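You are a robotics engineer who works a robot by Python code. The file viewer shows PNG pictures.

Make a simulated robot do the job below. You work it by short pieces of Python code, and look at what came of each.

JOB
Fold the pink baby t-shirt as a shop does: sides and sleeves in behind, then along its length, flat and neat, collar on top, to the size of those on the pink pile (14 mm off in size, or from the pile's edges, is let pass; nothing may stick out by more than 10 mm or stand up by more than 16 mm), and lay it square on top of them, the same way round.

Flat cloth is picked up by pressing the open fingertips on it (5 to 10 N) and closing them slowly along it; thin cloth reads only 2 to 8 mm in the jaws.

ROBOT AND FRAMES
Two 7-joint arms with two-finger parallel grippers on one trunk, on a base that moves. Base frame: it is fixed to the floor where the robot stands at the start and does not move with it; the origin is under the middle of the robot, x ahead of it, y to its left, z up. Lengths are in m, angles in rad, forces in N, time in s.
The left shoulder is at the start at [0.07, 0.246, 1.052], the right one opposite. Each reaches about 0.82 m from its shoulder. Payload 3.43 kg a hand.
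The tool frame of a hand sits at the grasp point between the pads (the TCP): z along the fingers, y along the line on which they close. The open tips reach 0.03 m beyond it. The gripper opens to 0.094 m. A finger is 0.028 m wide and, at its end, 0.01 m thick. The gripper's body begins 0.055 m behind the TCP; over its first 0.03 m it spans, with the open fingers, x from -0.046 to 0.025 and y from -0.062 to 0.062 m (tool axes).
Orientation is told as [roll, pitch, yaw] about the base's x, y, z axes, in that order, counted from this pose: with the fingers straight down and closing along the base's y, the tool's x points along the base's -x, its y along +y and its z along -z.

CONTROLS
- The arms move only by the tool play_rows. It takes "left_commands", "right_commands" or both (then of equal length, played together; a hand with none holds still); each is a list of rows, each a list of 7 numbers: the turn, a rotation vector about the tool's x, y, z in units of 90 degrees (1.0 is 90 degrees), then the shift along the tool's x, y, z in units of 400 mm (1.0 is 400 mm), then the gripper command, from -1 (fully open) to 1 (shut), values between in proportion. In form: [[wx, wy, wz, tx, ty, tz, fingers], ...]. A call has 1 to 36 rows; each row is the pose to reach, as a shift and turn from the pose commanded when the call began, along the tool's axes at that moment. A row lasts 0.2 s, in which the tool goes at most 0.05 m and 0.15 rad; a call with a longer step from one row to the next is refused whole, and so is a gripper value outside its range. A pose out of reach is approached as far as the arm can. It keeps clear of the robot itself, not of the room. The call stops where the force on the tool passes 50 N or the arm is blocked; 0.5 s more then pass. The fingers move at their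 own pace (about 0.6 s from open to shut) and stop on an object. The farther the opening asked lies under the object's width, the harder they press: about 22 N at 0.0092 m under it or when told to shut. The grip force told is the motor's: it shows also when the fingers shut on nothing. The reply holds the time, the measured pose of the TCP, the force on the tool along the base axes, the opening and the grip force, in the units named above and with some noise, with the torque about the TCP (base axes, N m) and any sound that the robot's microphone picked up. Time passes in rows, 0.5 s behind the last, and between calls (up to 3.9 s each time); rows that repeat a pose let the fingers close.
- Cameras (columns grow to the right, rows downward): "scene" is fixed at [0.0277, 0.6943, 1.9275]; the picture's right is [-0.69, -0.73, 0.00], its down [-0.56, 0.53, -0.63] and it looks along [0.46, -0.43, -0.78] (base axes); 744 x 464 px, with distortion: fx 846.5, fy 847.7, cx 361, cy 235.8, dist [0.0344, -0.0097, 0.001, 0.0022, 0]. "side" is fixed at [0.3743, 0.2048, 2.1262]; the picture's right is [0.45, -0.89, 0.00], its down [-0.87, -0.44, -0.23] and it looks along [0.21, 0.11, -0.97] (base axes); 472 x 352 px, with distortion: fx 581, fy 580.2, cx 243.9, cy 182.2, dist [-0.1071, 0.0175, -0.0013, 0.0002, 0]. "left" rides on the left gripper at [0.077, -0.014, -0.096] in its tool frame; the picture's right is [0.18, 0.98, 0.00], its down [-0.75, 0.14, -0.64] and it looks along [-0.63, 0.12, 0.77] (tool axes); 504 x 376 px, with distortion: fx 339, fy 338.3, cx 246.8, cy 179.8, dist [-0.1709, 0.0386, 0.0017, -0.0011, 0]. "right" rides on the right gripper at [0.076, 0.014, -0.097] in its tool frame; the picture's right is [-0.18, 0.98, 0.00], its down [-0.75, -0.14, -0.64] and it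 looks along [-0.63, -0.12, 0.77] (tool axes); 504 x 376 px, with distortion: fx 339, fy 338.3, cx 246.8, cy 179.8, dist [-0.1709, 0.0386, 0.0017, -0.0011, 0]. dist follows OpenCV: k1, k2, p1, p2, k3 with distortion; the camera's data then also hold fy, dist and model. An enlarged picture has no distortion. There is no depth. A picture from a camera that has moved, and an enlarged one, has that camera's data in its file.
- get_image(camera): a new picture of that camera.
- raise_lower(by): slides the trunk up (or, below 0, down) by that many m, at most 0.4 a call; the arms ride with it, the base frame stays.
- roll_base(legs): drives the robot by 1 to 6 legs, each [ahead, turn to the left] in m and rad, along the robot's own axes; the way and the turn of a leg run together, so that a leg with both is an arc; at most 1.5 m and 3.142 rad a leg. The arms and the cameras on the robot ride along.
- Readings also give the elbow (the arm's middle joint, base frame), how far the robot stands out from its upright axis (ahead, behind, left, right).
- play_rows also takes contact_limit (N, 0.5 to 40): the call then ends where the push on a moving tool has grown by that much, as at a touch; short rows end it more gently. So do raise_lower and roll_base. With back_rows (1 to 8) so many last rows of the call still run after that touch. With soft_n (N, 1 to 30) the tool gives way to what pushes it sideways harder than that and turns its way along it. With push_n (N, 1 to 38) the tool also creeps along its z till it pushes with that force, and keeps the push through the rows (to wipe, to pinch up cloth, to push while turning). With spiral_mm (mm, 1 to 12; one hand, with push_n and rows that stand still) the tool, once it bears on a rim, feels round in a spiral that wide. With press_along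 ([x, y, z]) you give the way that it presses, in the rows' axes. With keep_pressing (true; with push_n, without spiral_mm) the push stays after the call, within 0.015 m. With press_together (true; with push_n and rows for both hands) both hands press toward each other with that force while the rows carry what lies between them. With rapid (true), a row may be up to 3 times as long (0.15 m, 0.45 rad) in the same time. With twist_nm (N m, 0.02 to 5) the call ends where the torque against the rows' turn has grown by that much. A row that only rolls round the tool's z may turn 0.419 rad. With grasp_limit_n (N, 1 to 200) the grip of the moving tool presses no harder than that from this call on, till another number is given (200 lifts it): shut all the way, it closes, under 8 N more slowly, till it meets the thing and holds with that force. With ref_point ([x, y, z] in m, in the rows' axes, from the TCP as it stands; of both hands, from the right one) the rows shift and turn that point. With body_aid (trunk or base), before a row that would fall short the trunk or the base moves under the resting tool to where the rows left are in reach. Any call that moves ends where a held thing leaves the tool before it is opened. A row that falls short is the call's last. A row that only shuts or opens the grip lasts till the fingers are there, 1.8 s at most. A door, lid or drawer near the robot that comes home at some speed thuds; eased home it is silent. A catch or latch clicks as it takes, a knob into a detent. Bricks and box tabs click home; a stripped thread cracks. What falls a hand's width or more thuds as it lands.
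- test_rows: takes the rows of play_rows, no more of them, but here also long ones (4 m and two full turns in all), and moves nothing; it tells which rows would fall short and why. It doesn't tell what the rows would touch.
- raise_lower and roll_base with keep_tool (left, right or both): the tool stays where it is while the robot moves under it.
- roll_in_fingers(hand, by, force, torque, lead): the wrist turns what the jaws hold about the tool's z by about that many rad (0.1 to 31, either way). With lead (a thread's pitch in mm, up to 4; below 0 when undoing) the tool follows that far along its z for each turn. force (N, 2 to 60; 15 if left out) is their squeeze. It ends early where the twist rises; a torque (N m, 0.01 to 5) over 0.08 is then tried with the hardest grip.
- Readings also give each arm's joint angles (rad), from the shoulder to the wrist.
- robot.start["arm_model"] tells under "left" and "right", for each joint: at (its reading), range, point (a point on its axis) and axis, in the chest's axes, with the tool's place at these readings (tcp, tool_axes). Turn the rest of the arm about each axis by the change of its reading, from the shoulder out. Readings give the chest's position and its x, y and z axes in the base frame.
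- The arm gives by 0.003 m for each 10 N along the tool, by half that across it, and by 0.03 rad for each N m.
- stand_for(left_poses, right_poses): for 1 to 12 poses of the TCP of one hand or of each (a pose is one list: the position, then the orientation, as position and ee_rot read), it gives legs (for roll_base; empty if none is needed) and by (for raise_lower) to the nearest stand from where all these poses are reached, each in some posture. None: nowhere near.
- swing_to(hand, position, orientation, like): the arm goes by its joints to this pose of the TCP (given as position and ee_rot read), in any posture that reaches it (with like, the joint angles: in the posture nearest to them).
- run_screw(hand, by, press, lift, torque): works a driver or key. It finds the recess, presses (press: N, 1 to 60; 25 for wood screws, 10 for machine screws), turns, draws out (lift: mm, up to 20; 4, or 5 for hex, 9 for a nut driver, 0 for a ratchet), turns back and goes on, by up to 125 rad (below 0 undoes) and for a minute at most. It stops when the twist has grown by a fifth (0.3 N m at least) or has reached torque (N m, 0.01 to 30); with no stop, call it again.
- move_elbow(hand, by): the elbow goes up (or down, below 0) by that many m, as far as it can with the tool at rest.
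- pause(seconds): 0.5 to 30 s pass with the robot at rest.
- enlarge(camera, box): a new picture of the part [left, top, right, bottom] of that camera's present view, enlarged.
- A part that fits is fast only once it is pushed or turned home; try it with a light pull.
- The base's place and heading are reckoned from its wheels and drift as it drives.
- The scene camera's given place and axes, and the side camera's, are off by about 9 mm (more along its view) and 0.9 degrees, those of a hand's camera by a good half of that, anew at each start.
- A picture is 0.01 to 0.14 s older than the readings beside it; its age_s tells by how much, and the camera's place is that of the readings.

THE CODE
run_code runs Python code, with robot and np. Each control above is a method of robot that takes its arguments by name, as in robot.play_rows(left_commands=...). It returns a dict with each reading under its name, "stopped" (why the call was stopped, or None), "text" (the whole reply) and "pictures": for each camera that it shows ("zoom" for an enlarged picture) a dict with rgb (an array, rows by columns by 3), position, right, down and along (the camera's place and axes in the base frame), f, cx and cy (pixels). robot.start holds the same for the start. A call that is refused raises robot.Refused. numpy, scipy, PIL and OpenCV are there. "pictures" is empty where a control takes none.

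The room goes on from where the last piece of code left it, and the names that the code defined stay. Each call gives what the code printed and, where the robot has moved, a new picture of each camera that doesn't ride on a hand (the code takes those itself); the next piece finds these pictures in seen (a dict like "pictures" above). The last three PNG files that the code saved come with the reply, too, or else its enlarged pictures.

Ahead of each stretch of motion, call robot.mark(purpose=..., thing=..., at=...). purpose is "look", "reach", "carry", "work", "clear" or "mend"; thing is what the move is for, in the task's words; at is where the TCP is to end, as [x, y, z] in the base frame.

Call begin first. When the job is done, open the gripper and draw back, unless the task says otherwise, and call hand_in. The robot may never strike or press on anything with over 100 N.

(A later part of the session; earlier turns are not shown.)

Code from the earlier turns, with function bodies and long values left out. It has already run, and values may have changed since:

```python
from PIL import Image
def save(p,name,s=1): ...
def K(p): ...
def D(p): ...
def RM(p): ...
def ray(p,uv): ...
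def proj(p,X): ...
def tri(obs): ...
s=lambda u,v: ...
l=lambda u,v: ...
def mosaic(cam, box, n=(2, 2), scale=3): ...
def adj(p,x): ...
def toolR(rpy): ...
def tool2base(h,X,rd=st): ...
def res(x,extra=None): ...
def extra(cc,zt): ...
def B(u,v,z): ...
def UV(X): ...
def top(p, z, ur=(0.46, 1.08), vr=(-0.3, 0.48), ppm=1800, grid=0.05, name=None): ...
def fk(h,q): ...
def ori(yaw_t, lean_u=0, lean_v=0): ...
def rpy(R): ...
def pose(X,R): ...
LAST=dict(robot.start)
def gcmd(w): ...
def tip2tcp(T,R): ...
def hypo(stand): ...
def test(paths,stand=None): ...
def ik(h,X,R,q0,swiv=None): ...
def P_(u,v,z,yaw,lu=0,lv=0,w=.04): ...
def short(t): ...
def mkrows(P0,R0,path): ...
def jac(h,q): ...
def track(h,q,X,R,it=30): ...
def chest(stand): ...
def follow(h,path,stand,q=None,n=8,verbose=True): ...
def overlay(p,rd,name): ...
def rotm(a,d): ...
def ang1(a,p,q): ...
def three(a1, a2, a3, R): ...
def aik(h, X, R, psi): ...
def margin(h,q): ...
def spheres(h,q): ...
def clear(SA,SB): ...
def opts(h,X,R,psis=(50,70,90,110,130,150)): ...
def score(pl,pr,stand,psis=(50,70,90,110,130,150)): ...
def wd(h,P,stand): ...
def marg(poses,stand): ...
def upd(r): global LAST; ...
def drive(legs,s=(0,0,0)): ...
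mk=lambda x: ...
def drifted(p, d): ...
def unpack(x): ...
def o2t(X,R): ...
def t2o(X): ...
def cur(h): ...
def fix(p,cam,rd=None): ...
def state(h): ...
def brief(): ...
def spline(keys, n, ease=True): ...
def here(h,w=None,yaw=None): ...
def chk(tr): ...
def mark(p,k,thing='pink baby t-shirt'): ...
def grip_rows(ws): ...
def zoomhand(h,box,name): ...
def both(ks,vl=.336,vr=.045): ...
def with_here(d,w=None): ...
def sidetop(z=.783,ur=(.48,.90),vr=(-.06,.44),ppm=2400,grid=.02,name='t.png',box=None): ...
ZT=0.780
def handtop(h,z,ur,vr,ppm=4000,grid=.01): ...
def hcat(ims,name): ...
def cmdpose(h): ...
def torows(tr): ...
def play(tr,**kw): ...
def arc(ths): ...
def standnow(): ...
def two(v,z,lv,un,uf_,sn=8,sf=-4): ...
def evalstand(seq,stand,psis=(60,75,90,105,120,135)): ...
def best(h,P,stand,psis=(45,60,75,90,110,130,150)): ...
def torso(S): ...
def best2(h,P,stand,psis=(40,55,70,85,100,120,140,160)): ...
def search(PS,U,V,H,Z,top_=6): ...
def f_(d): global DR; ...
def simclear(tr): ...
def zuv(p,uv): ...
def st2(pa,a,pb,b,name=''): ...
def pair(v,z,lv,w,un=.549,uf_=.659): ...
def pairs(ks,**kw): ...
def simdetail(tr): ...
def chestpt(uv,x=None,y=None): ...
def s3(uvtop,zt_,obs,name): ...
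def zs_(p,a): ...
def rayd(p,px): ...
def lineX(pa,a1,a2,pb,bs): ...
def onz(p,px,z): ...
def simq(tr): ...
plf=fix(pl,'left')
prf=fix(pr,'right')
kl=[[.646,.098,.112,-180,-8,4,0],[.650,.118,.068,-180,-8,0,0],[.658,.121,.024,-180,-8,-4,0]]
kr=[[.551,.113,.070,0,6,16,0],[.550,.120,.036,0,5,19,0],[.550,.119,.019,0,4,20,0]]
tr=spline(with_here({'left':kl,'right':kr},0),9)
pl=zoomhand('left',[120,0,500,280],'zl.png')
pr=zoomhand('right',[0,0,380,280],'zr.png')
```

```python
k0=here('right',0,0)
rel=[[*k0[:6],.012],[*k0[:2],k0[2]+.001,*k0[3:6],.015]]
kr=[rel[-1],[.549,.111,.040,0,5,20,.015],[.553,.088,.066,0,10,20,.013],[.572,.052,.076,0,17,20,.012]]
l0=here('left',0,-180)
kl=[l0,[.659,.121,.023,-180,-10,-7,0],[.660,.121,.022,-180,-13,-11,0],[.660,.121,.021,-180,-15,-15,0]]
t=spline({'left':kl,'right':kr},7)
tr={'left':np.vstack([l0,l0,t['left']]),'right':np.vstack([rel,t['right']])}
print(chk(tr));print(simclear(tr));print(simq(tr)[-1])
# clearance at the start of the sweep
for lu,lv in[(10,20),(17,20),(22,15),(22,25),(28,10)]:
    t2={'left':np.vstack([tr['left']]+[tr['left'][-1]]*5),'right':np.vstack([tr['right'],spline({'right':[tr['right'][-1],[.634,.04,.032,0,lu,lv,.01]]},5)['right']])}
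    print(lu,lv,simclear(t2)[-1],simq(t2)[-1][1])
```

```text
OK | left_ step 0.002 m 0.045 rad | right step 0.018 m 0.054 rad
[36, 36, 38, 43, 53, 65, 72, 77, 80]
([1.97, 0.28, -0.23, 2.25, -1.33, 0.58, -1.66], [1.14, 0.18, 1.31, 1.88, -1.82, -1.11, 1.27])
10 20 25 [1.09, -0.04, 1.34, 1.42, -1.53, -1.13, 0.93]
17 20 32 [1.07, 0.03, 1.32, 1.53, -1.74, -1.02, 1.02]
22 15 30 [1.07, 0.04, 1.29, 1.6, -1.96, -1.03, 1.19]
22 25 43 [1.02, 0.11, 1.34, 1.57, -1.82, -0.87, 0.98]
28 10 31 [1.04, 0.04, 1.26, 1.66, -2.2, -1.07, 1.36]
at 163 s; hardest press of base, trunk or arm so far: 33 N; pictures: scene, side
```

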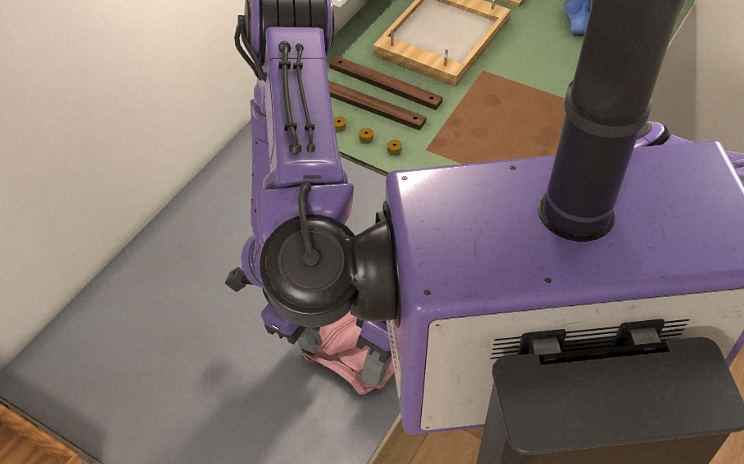

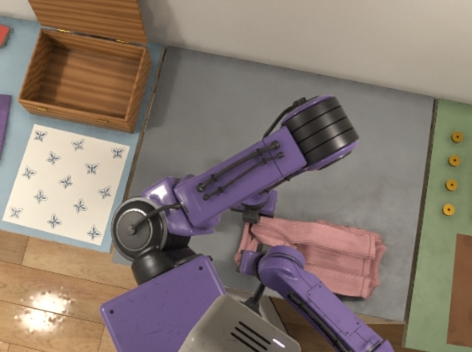

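```python
mark('mend',tr['right'][-1],'far sleeve of the pink baby t-shirt'); play(tr); print('leant' in LAST['text'])
sp=sidetop(z=ZT+.025,ur=(.50,.70),vr=(-.04,.20),ppm=4000,grid=.01,name='t.png')
pl=zoomhand('left',[200,60,440,260],'zl.png'); pr=zoomhand('right',[120,0,400,220],'zr.png')
plf=fix(pl,'left');prf=fix(pr,'right')
```

```text
t 165.8 stopped None base [0.2453, 0.2337, -0.635] chest z 1.2537
left tip [0.6595 0.1214 0.021 ] yaw,lu,lv [180.  -14.9 -15.2] w 0.0034 gf 21.4 F [0.7, -0.3, 0.7] q [ 1.96  0.26 -0.23  2.26 -1.33  0.6  -1.67]
right tip [0.572  0.0518 0.0763] yaw,lu,lv [ 0.1 16.6 20.1] w 0.0106 gf 0.3 F [0.4, 0.9, -0.9] q [ 1.14  0.18  1.31  1.87 -1.81 -1.11  1.26]
False
at 166 s; hardest press of base, trunk or arm so far: 33 N; pictures: scene, side, t.png, zl.png, zr.png
```

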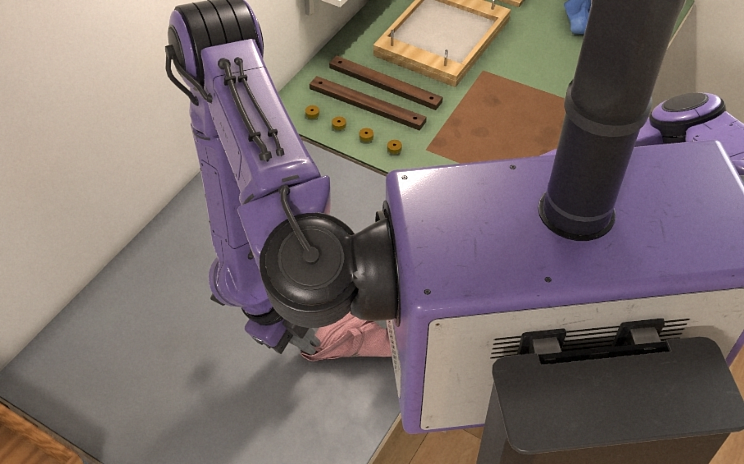

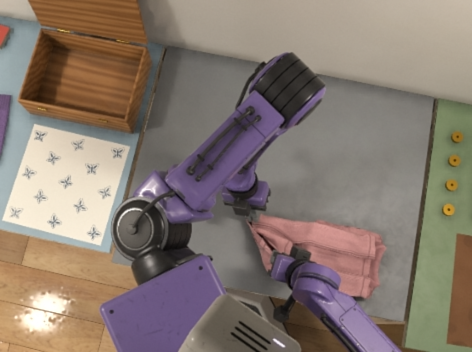

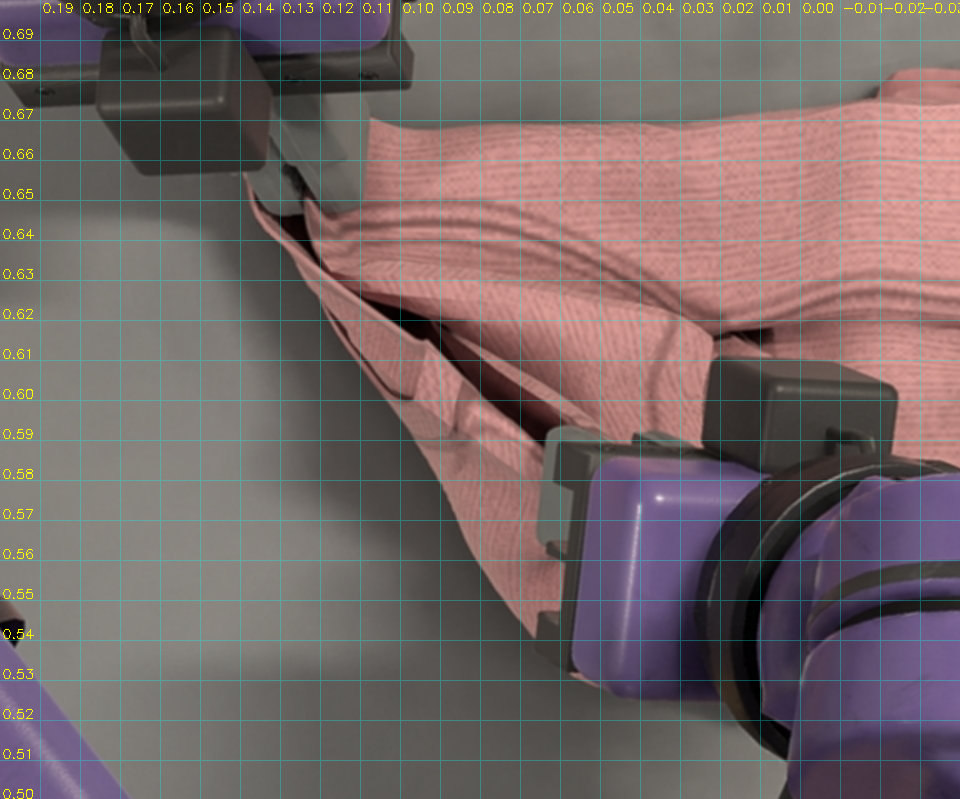

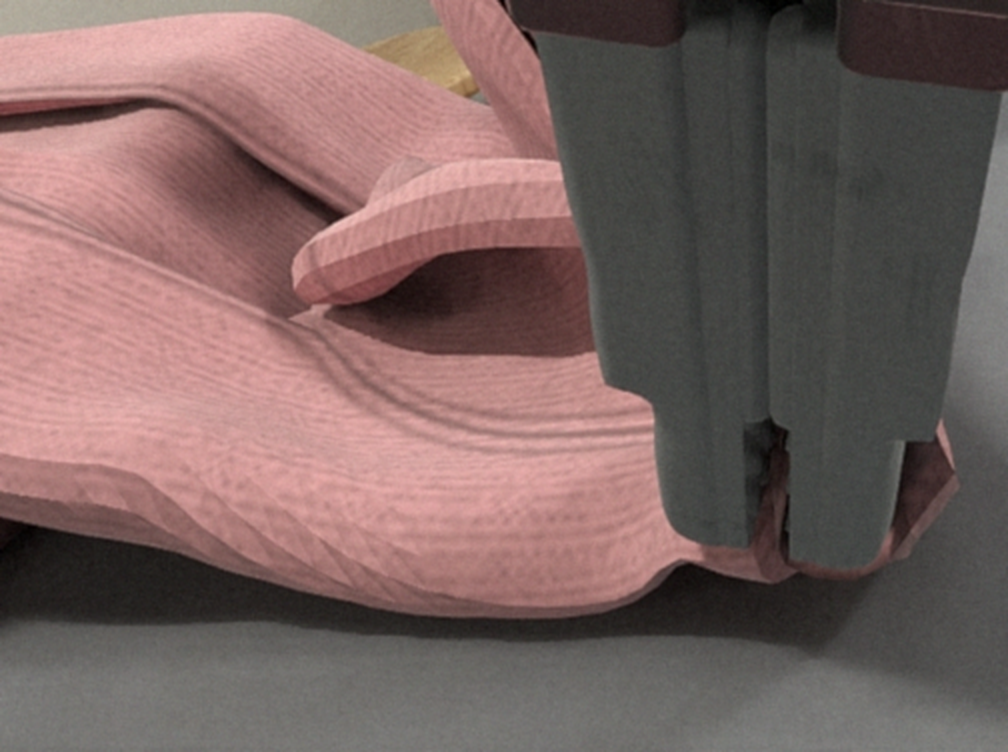

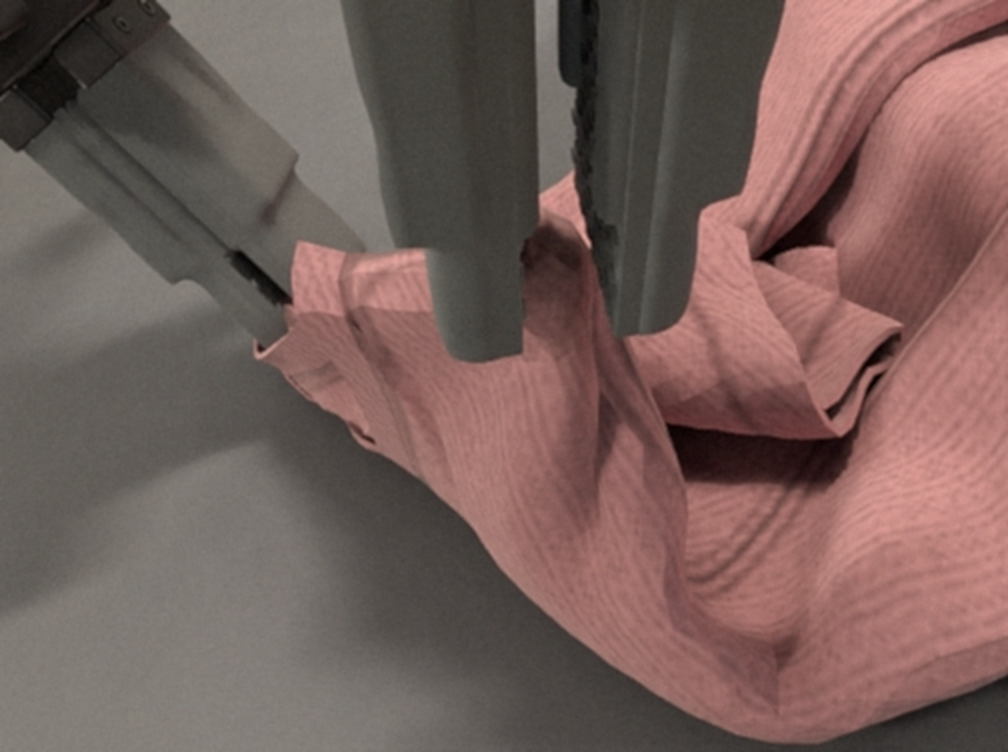

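```python
r0=here('right',0,0)
t=spline({'right':[r0,[.556,.085,.066,0,10,18,0],[.550,.112,.040,0,5,15,0],[.549,.119,.021,0,4,13,0]]},7)['right']
rel=[[.549,.119,.021,0,4,13,.022],[.549,.119,.022,0,4,13,.040],[.549,.119,.024,0,4,13,.042]]
up=spline({'right':[rel[-1],[.549,.114,.046,0,5,14,.042],[.550,.104,.068,0,8,16,.040]]},4)['right']
tr={'right':np.vstack([r0,t,rel,up])}
print(chk(tr));print(simclear(tr));print(min(a[1][1] for a in simq(tr)))
assert chk(tr).startswith('OK') and min(a[1][1] for a in simq(tr))>-.25
mark('mend',t[-1],'near shoulder of the pink baby t-shirt'); play(tr); print('leant' in LAST['text'])
sp=sidetop(z=ZT+.025,ur=(.50,.70),vr=(-.04,.20),ppm=4000,grid=.01,name='t.png')
pl=zoomhand('left',[200,60,440,260],'zl.png'); pr=zoomhand('right',[60,0,400,260],'zr.png')
plf=fix(pl,'left');prf=fix(pr,'right')
```

```text
OK | right step 0.018 m 0.053 rad
[80, 77, 72, 66, 58, 52, 50, 49, 49, 49, 49, 50, 54, 60, 64]
-0.14
t 174.7 stopped None base [0.2453, 0.2337, -0.635] chest z 1.2526
left tip [0.6595 0.1214 0.0209] yaw,lu,lv [-180.   -15.   -15.2] w 0.0034 gf 22.4 F [0.7, -0.4, 0.5] q [ 1.96  0.26 -0.23  2.26 -1.33  0.6  -1.66]
right tip [0.5509 0.1047 0.0674] yaw,lu,lv [ 0.   8.1 15.8] w 0.0403 gf 0.1 F [0.0, 1.3, -0.7] q [ 1.15 -0.02  1.26  1.8  -1.68 -1.29  1.41]
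False
at 175 s; hardest press of base, trunk or arm so far: 33 N; pictures: scene, side, t.png, zl.png, zr.png
```

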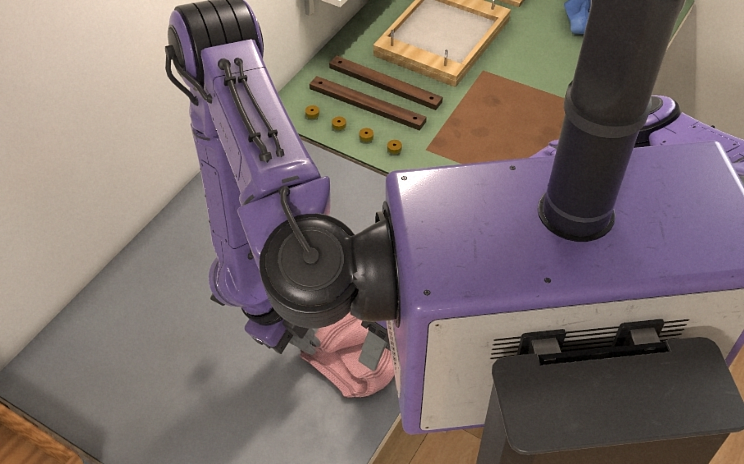

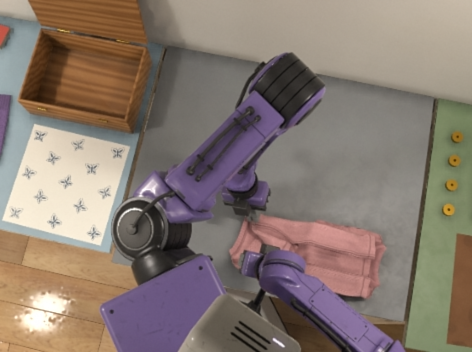

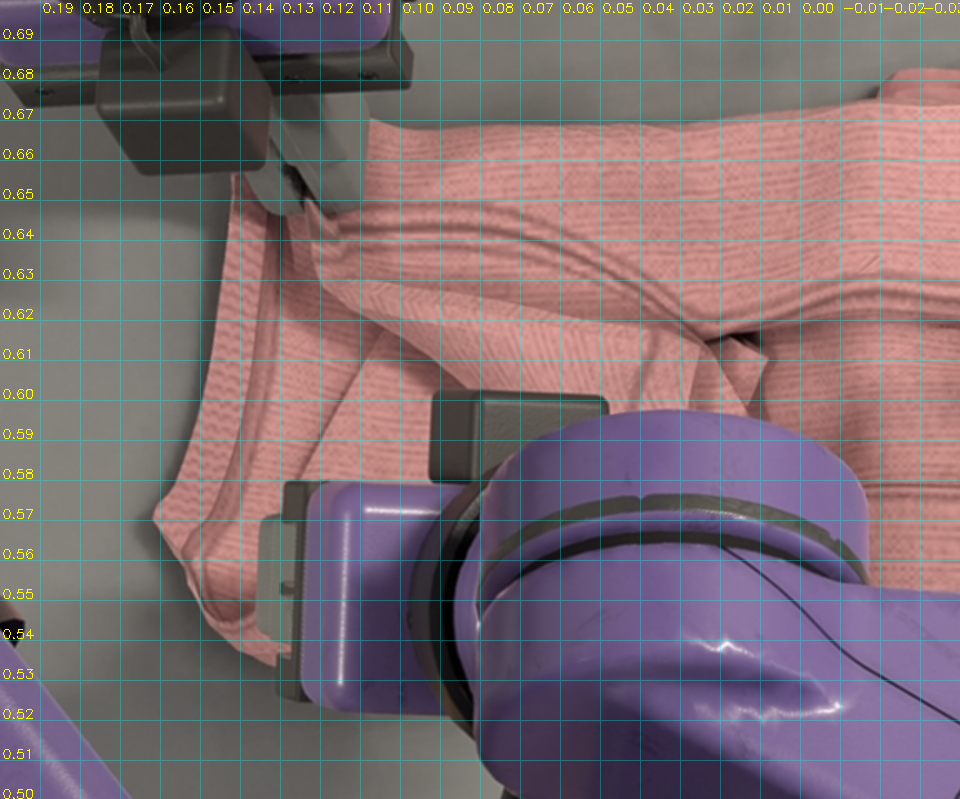

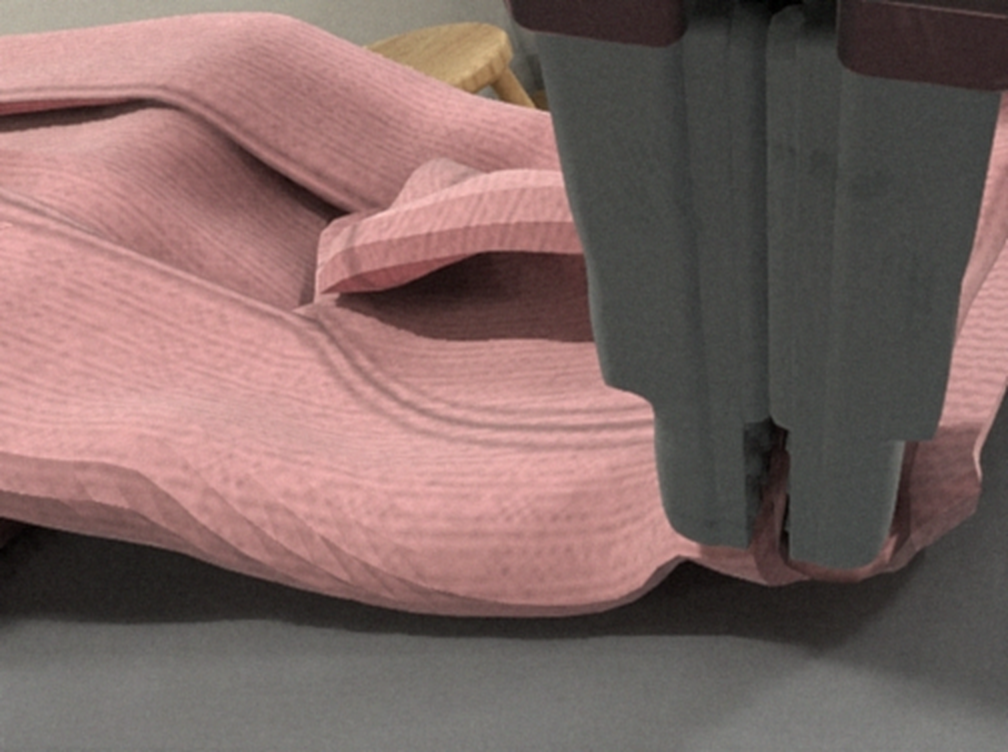

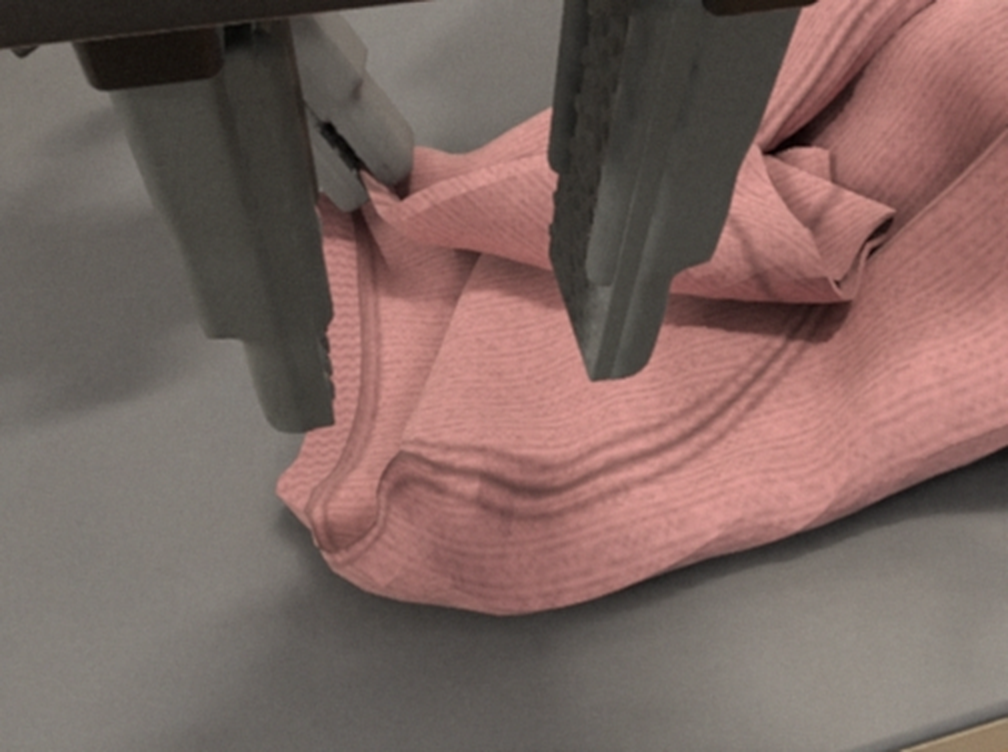

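```python
from PIL import ImageDraw
def rayplot(pts,z0,p,src,dst,zs=(.0,.01,.02,.03,.04,.05,.06)):
    im=Image.open(src).convert('RGB');d=ImageDraw.Draw(im);h,w=p['rgb'].shape[:2];s=1008/w;C=np.array(sp['position'])
    for k,(u,v) in enumerate(pts):
        X0=B(u,v,ZT+z0);col=['cyan','yellow','lime','white','blue','orange','magenta'][k%7];P=[]
        for z in zs:
            X=C+(X0-C)*(ZT+z-C[2])/(X0[2]-C[2]);q=proj(p,X)[0];x=(w-1-q[0]+.5)*s-.5;y=(h-1-q[1]+.5)*s-.5;P.append((x,y))
            d.ellipse([x-2,y-2,x+2,y+2],fill=col);d.text((x+4,y-5),'%d'%round(z*1000),fill=col)
        d.line(P,fill=col,width=1)
    im.save(dst)
pts=[(.6145,.027),(.619,.058),(.646,.078),(.632,.043),(.609,.008),(.569,.162)]
rayplot(pts,.025,plf,'zl.png','za.png');rayplot(pts+[(.60,.114)],.025,prf,'zr.png','zb.png')
st2(plf,(320,290),prf,(757,148),'T')
st2(plf,(437,158),prf,(848,298),'loop')
```

```text
T [0.6121 0.0254 0.0221] [[3.8, 1.0], [1.4, -2.3]]
loop [0.5629 0.0271 0.022 ] [[-1.2, -0.3], [-0.8, 1.0]]
at 175 s; hardest press of base, trunk or arm so far: 33 N; pictures: za.png, zb.png
```

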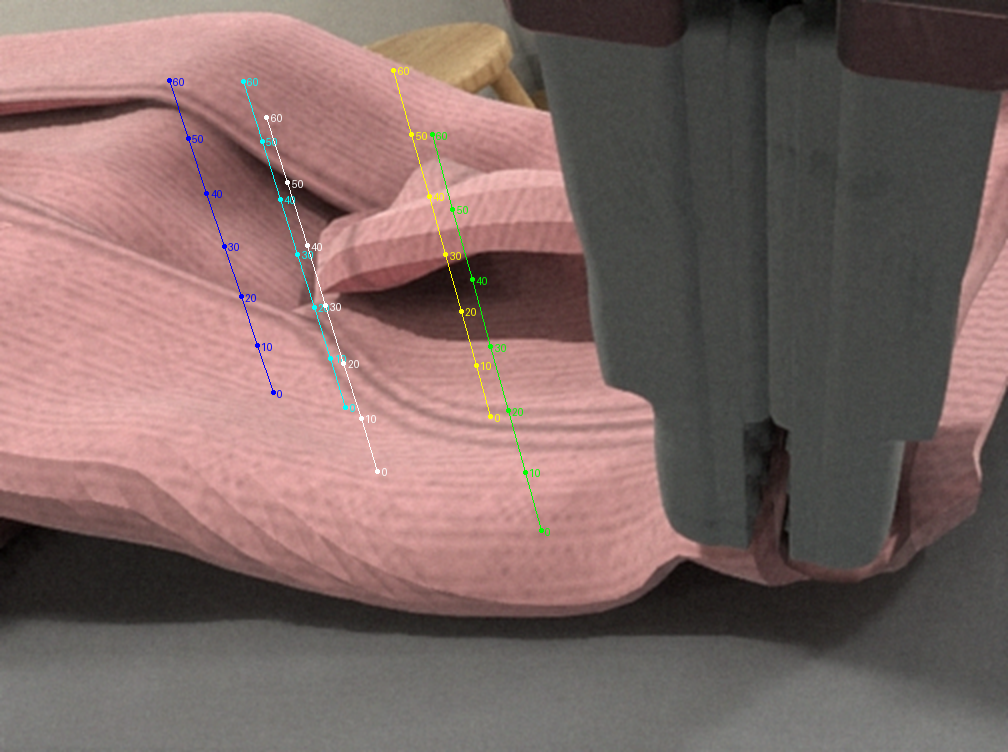

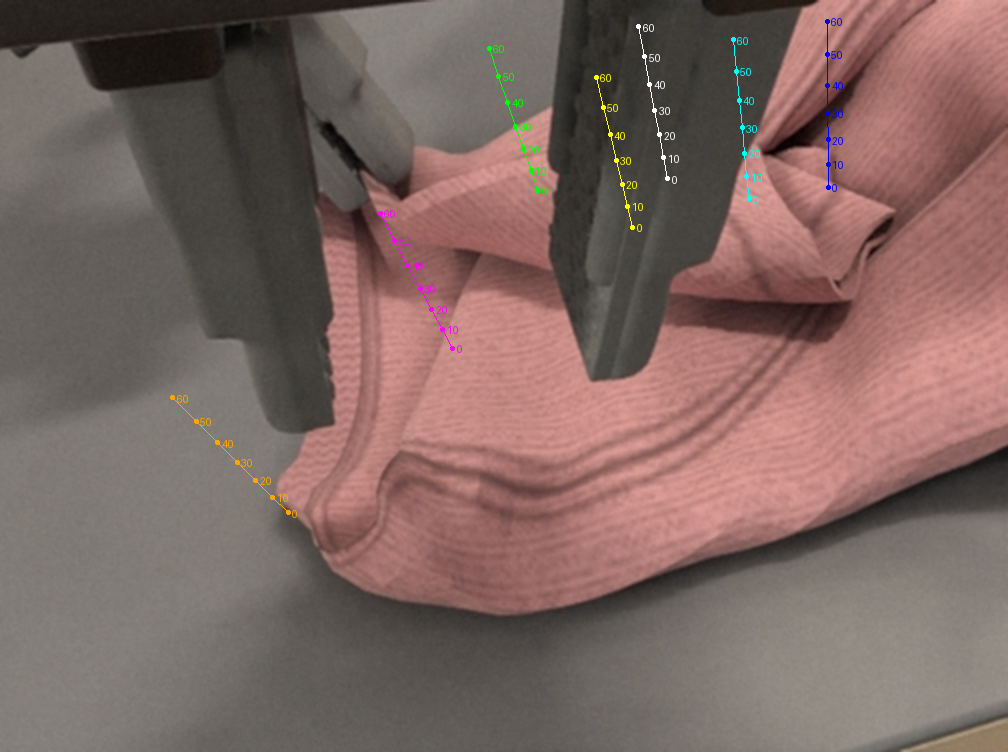

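```python
r0=here('right',None,0)
a=spline({'right':[r0,[.590,.070,.068,0,10,18,.010],[.632,.049,.056,0,11,19,0],[.641,.047,.0285,0,11,19,0]]},8)['right']
b=spline({'right':[a[-1],[.612,.054,.0275,0,9,16,0],[.575,.069,.0262,0,5,11,0],[.536,.081,.0245,0,2,7,0]]},11)['right']
c=spline({'right':[b[-1],[.527,.082,.036,0,3,7,.004],[.535,.083,.056,0,4,7,.025],[.548,.084,.062,0,4,6,.044]]},4)['right']
tr={'right':np.vstack([a,b,c])}
print(chk(tr));print(simclear(tr));print(min(x[1][1] for x in simq(tr)))
assert chk(tr).startswith('OK') and min(x[1][1] for x in simq(tr))>-.25 and min(simclear(tr))>15
mark('mend',b[-1],'far sleeve of the pink baby t-shirt'); play(tr); print('leant' in LAST['text'])
sp=sidetop(z=ZT+.025,ur=(.50,.70),vr=(-.04,.20),ppm=4000,grid=.01,name='t.png')
pl=zoomhand('left',[200,60,440,260],'zl.png'); pr=zoomhand('right',[60,0,400,260],'zr.png')
plf=fix(pl,'left');prf=fix(pr,'right')
```

```text
OK | right step 0.023 m 0.039 rad
[59, 53, 45, 37, 29, 22, 17, 14, 15, 17, 19, 22, 25, 29, 35, 42, 49, 55, 60, 69, 59, 57, 57]
-0.12
Traceback (most recent call last):
  File "code104", line 7, in <module>
    assert chk(tr).startswith('OK') and min(x[1][1] for x in simq(tr))>-.25 and min(simclear(tr))>15
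           ^^^^^^^^^^^^^^^^^^^^^^^^^^^^^^^^^^^^^^^^^^^^^^^^^^^^^^^^^^^^^^^^^^^^^^^^^^^^^^^^^^^^^^^^^
AssertionError
at 175 s; hardest press of base, trunk or arm so far: 33 N; pictures: scene, side
```

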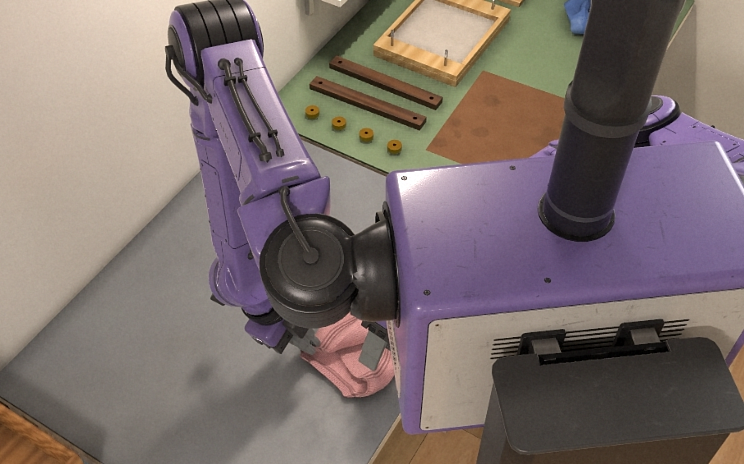

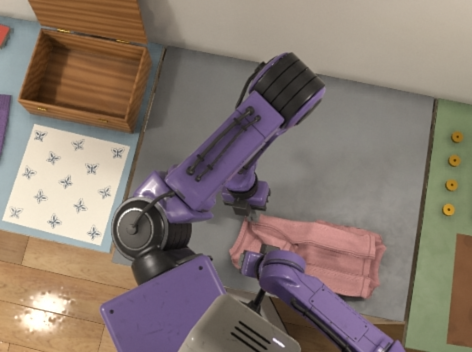

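```python
a=spline({'right':[r0,[.590,.070,.068,0,11,20,.010],[.632,.049,.057,0,13,24,0],[.641,.046,.030,0,13,24,0]]},8)['right']
b=spline({'right':[a[-1],[.612,.054,.0282,0,10,19,0],[.575,.069,.0263,0,5,12,0],[.536,.081,.0245,0,2,7,0]]},11)['right']
c=spline({'right':[b[-1],[.527,.082,.036,0,3,7,.004],[.535,.083,.056,0,4,7,.025],[.548,.084,.062,0,4,6,.044]]},4)['right']
tr={'right':np.vstack([a,b,c])}
print(chk(tr));print(simclear(tr));print(min(x[1][1] for x in simq(tr)))
assert chk(tr).startswith('OK') and min(x[1][1] for x in simq(tr))>-.25 and min(simclear(tr))>18
mark('mend',b[-1],'far sleeve of the pink baby t-shirt'); play(tr); print('leant' in LAST['text'])
sp=sidetop(z=ZT+.025,ur=(.50,.70),vr=(-.04,.20),ppm=4000,grid=.01,name='t.png')
pl=zoomhand('left',[200,60,440,260],'zl.png'); pr=zoomhand('right',[60,0,400,260],'zr.png')
plf=fix(pl,'left');prf=fix(pr,'right')
```

```text
OK | right step 0.023 m 0.051 rad
[59, 54, 48, 42, 36, 32, 27, 25, 25, 25, 25, 26, 27, 30, 36, 42, 49, 55, 60, 69, 59, 57, 57]
-0.12
t 180.0 stopped None base [0.2453, 0.2337, -0.635] chest z 1.2535
left tip [0.6594 0.1213 0.021 ] yaw,lu,lv [180.  -14.9 -15.2] w 0.0034 gf 22.0 F [0.4, -0.2, 0.5] q [ 1.96  0.26 -0.23  2.26 -1.33  0.6  -1.67]
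right tip [0.5472 0.0838 0.0628] yaw,lu,lv [-0.1  4.2  6.2] w 0.0441 gf 0.1 F [-0.5, 0.5, -0.3] q [ 1.22 -0.11  1.22  1.75 -1.58 -1.44  1.5 ]
False
at 180 s; hardest press of base, trunk or arm so far: 33 N; pictures: scene, side, t.png, zl.png, zr.png
```

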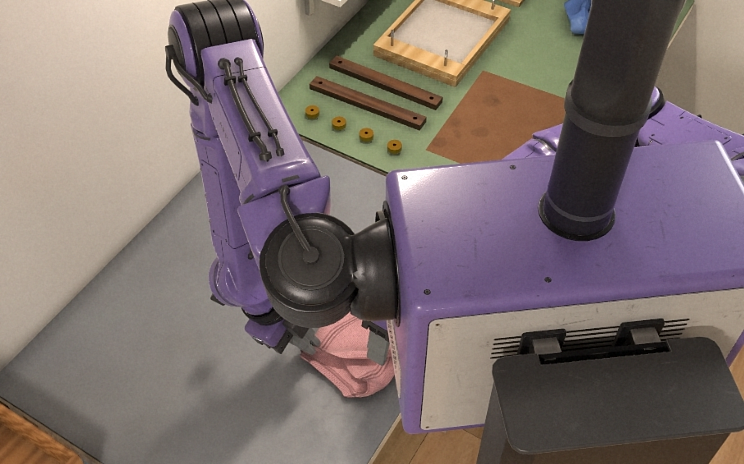

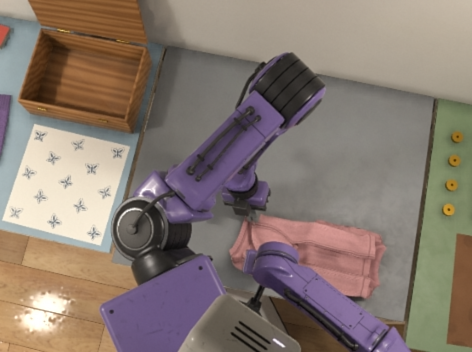

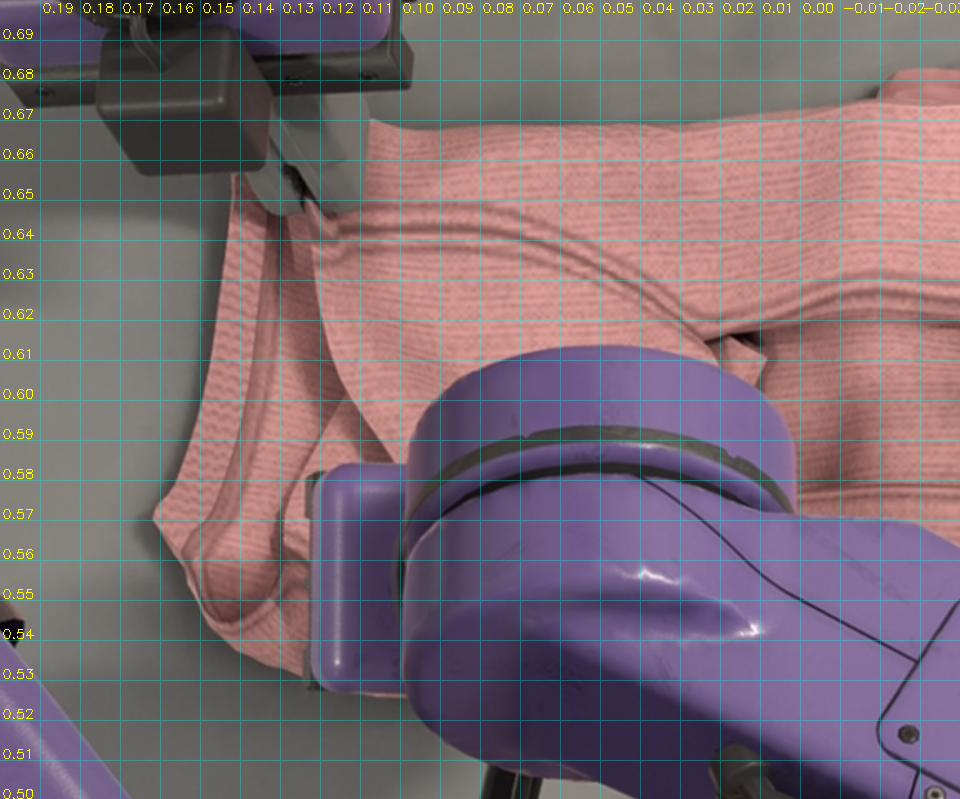

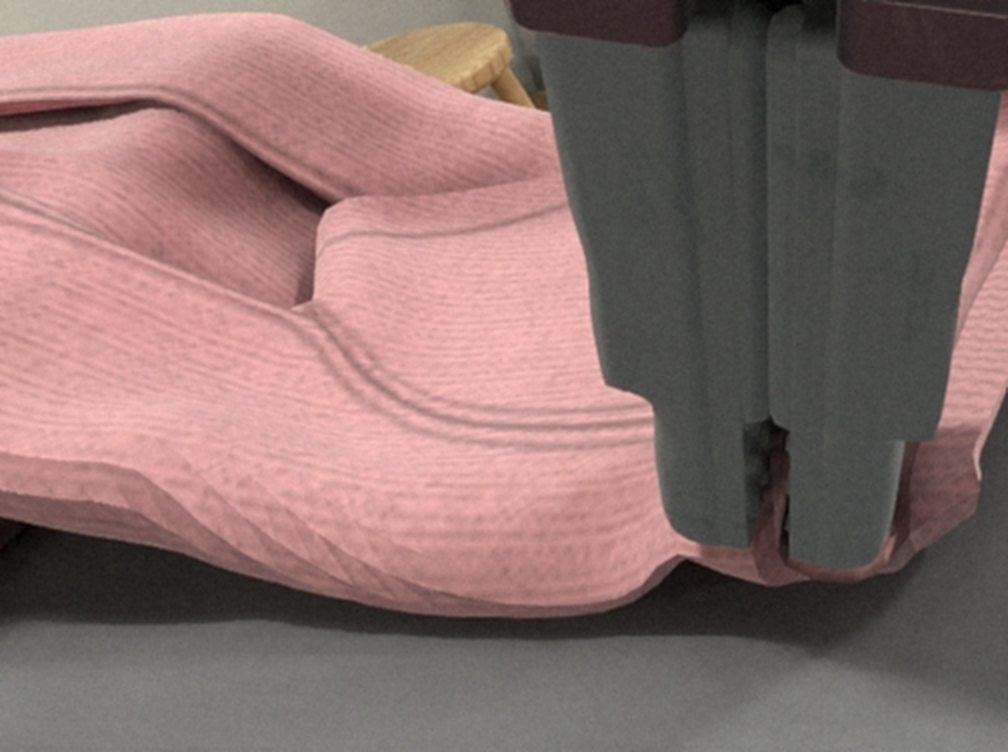

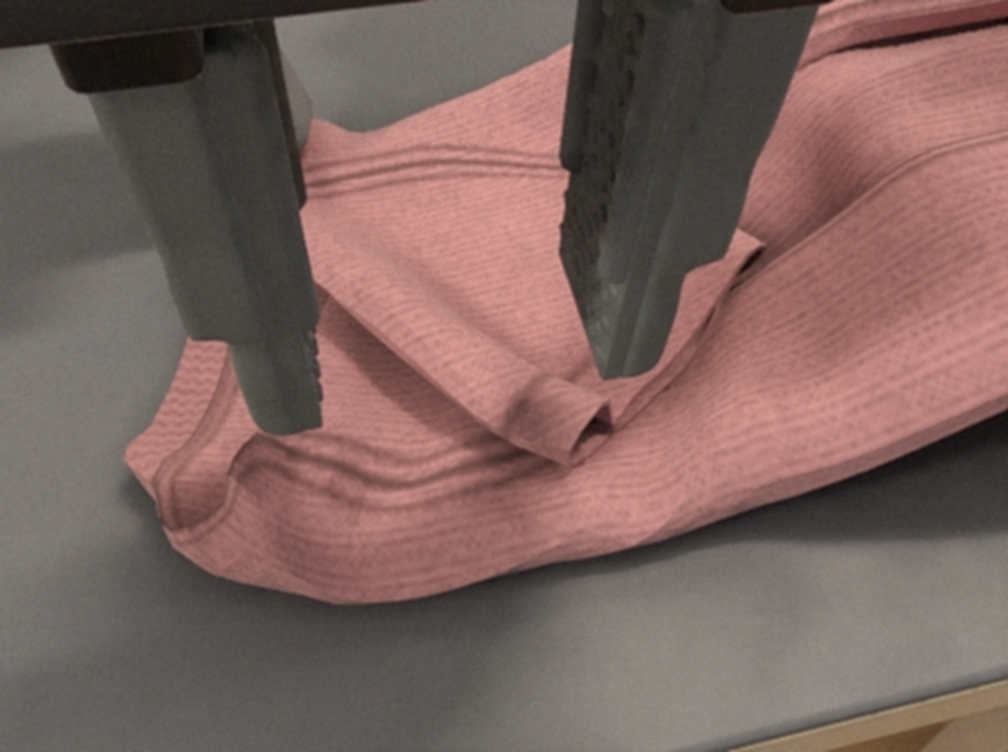

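```python
top(prf,ZT+.016,(.50,.66),(-.02,.18),5000,.01,'t2.png')
for z in(.010,.015,.020,.025):
    print(z,'T',onz(prf,(570,465),z),'ridge',onz(prf,(610,400),z),'C',onz(prf,(765,245),z),'edge',onz(prf,(580,555),z),'top edge',onz(prf,(420,370),z))
cs=robot.enlarge(camera='scene',box=[290,300,410,410])['pictures']['zoom']
Image.fromarray(cs['rgb'].astype(np.uint8)).resize((900,int(900*cs['rgb'].shape[0]/cs['rgb'].shape[1])),Image.LANCZOS).save('za.png')
st2(plf,(328,208),prf,(765,245),'C')
```

```text
0.01 T [0.5451 0.0643 0.01  ] ridge [0.5581 0.0514 0.01  ] C [0.5906 0.0007 0.01  ] edge [0.526  0.0678 0.01  ] top edge [0.5774 0.0915 0.01  ]
0.015 T [0.5426 0.0649 0.015 ] ridge [0.5551 0.0523 0.015 ] C [0.5868 0.0031 0.015 ] edge [0.524  0.0683 0.015 ] top edge [0.5739 0.0914 0.015 ]
0.02 T [0.54   0.0655 0.02  ] ridge [0.5522 0.0533 0.02  ] C [0.583  0.0056 0.02  ] edge [0.522  0.0688 0.02  ] top edge [0.5704 0.0912 0.02  ]
0.025 T [0.5375 0.0661 0.025 ] ridge [0.5493 0.0543 0.025 ] C [0.5791 0.008  0.025 ] edge [0.52   0.0693 0.025 ] top edge [0.567 0.091 0.025]
C [0.5801 0.0082 0.0224] [[3.5, 1.0], [2.0, -2.3]]
at 180 s; hardest press of base, trunk or arm so far: 33 N; pictures: t2.png, za.png
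```

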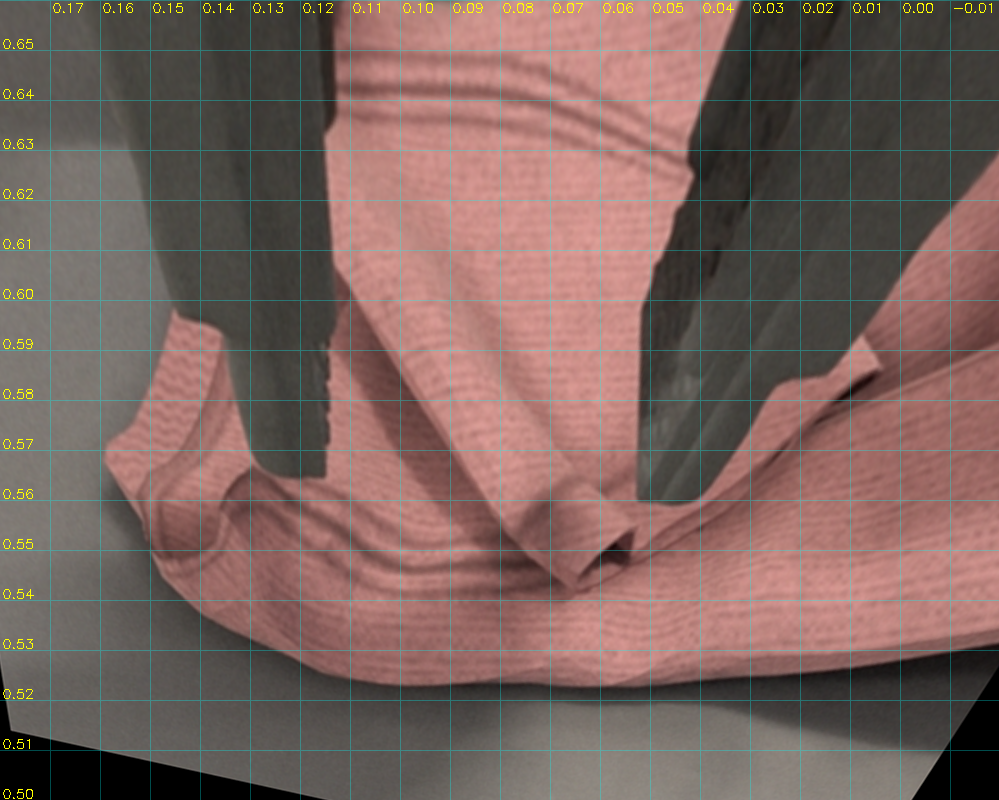

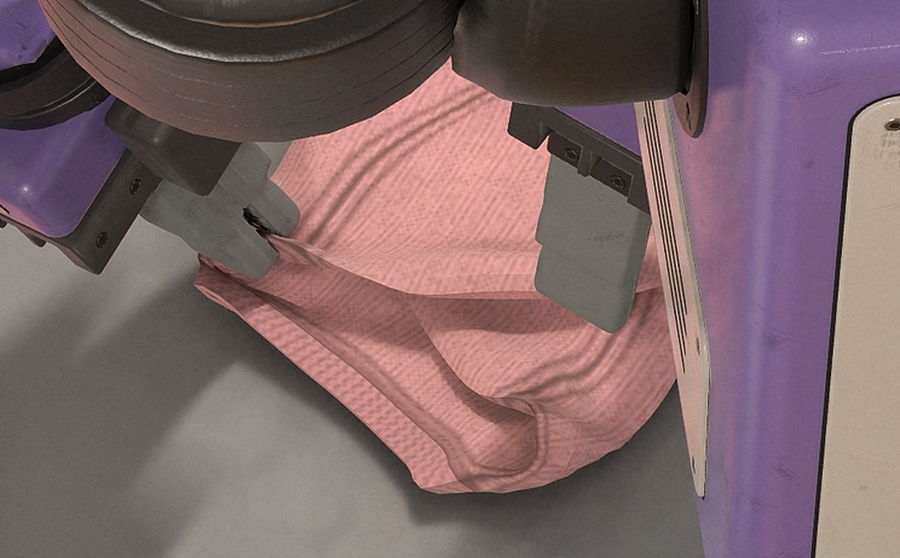

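```python
r0=here('right',None,0)
k=[.559,.083,.013,0,0,2,.042]
tr={'right':spline({'right':[r0,[.557,.083,.036,0,1,3,.042],k]},5)['right']}
print(chk(tr),simclear(tr),min(x[1][1] for x in simq(tr)))
assert chk(tr).startswith('OK') and min(x[1][1] for x in simq(tr))>-.26
mark('reach',k,'near side and far sleeve tip of the pink baby t-shirt'); play(tr); print('leant' in LAST['text'])
pr=zoomhand('right',[100,40,400,260],'zr.png')
```

```text
OK | right step 0.013 m 0.034 rad [51, 42, 35, 33, 33] -0.24
t 181.8 stopped None base [0.2453, 0.2337, -0.635] chest z 1.2531
left tip [0.6595 0.1213 0.0209] yaw,lu,lv [-180.   -15.   -15.2] w 0.0034 gf 22.0 F [0.4, -0.4, 0.4] q [ 1.96  0.26 -0.23  2.26 -1.33  0.6  -1.66]
right tip [0.5596 0.0828 0.0122] yaw,lu,lv [-0.1 -0.1  2. ] w 0.0422 gf 0.1 F [0.3, 0.5, 0.2] q [ 1.14 -0.24  1.15  1.5  -1.55 -1.46  1.41]
False
at 182 s; hardest press of base, trunk or arm so far: 33 N; pictures: scene, side, zr.png
```

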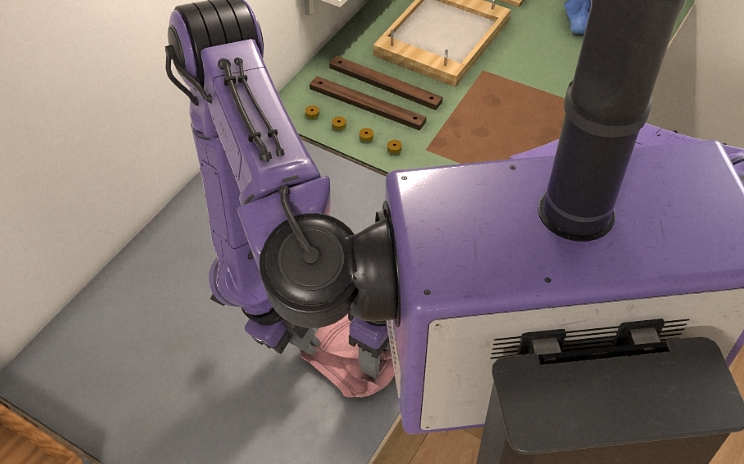

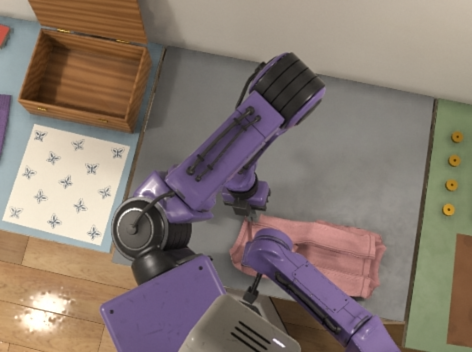

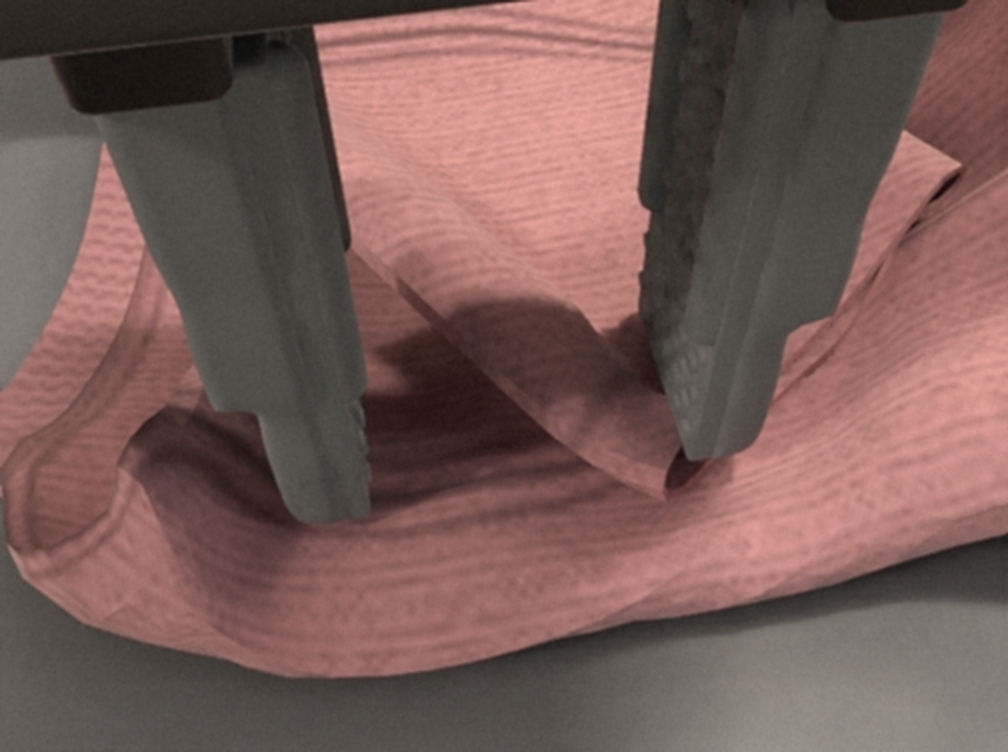

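```python
k=here('right',None,0);k[6]=.042
ws=np.linspace(.042,0,11)[1:]
rows=[k]*4+[[k[0],k[1]-.016*min(1,(i+1.5)/10),*k[2:6],w] for i,w in enumerate(ws)]
rows+= [rows[-1]]
tr={'right':np.array(rows)}
print(np.round(torows(tr)['right_commands'],4))
mark('work',rows[-1],'near side and far sleeve tip of the pink baby t-shirt'); play(tr,push_n=7); print('leant' in LAST['text'])
sp=sidetop(z=ZT+.03,ur=(.48,.73),vr=(-.20,.20),ppm=2600,grid=.02,name='t.png')
pl=zoomhand('left',[200,60,440,260],'zl.png');pr=zoomhand('right',[100,40,400,260],'zr.png')
```

```text
[[-0.000e+00 -0.000e+00 -0.000e+00  0.000e+00 -0.000e+00 -0.000e+00
   1.064e-01]
 [-0.000e+00 -0.000e+00 -0.000e+00  0.000e+00 -0.000e+00 -0.000e+00
   1.064e-01]
 [-0.000e+00 -0.000e+00 -0.000e+00  0.000e+00 -0.000e+00 -0.000e+00
   1.064e-01]
 [-0.000e+00 -0.000e+00 -0.000e+00  0.000e+00 -0.000e+00 -0.000e+00
   1.064e-01]
 [-0.000e+00 -0.000e+00 -0.000e+00 -0.000e+00 -6.000e-03 -2.000e-04
   1.957e-01]
 [-0.000e+00 -0.000e+00 -0.000e+00 -0.000e+00 -1.000e-02 -3.000e-04
   2.851e-01]
 [-0.000e+00 -0.000e+00 -0.000e+00 -0.000e+00 -1.400e-02 -5.000e-04
   3.745e-01]
 [-0.000e+00 -0.000e+00 -0.000e+00 -0.000e+00 -1.800e-02 -6.000e-04
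   4.638e-01]
 [-0.000e+00 -0.000e+00 -0.000e+00 -0.000e+00 -2.200e-02 -8.000e-04
   5.532e-01]
 [-0.000e+00 -0.000e+00 -0.000e+00 -0.000e+00 -2.600e-02 -9.000e-04
   6.426e-01]
 [-0.000e+00 -0.000e+00 -0.000e+00 -0.000e+00 -3.000e-02 -1.000e-03
   7.319e-01]
 [-0.000e+00 -0.000e+00 -0.000e+00 -0.000e+00 -3.400e-02 -1.200e-03
   8.213e-01]
 [-0.000e+00 -0.000e+00 -0.000e+00 -1.000e-04 -3.800e-02 -1.300e-03
   9.106e-01]
 [-0.000e+00 -0.000e+00 -0.000e+00 -1.000e-04 -4.000e-02 -1.400e-03
   1.000e+00]
 [-0.000e+00 -0.000e+00 -0.000e+00 -1.000e-04 -4.000e-02 -1.400e-03
   1.000e+00]]
t 189.8 stopped None base [0.2453, 0.2337, -0.635] chest z 1.2531
left tip [0.659  0.1216 0.0211] yaw,lu,lv [180.  -14.9 -15.2] w 0.0034 gf 22.1 F [-0.3, -0.7, 0.4] q [ 1.96  0.26 -0.23  2.26 -1.33  0.6  -1.66]
right tip [0.5596 0.0694 0.0064] yaw,lu,lv [ 0.  -0.   2.1] w 0.0068 gf 6.4 F [-0.2, 3.0, 7.2] q [ 1.15 -0.21  1.14  1.5  -1.56 -1.42  1.38]
False
at 190 s; hardest press of base, trunk or arm so far: 33 N; pictures: scene, side, t.png, zl.png, zr.png
```

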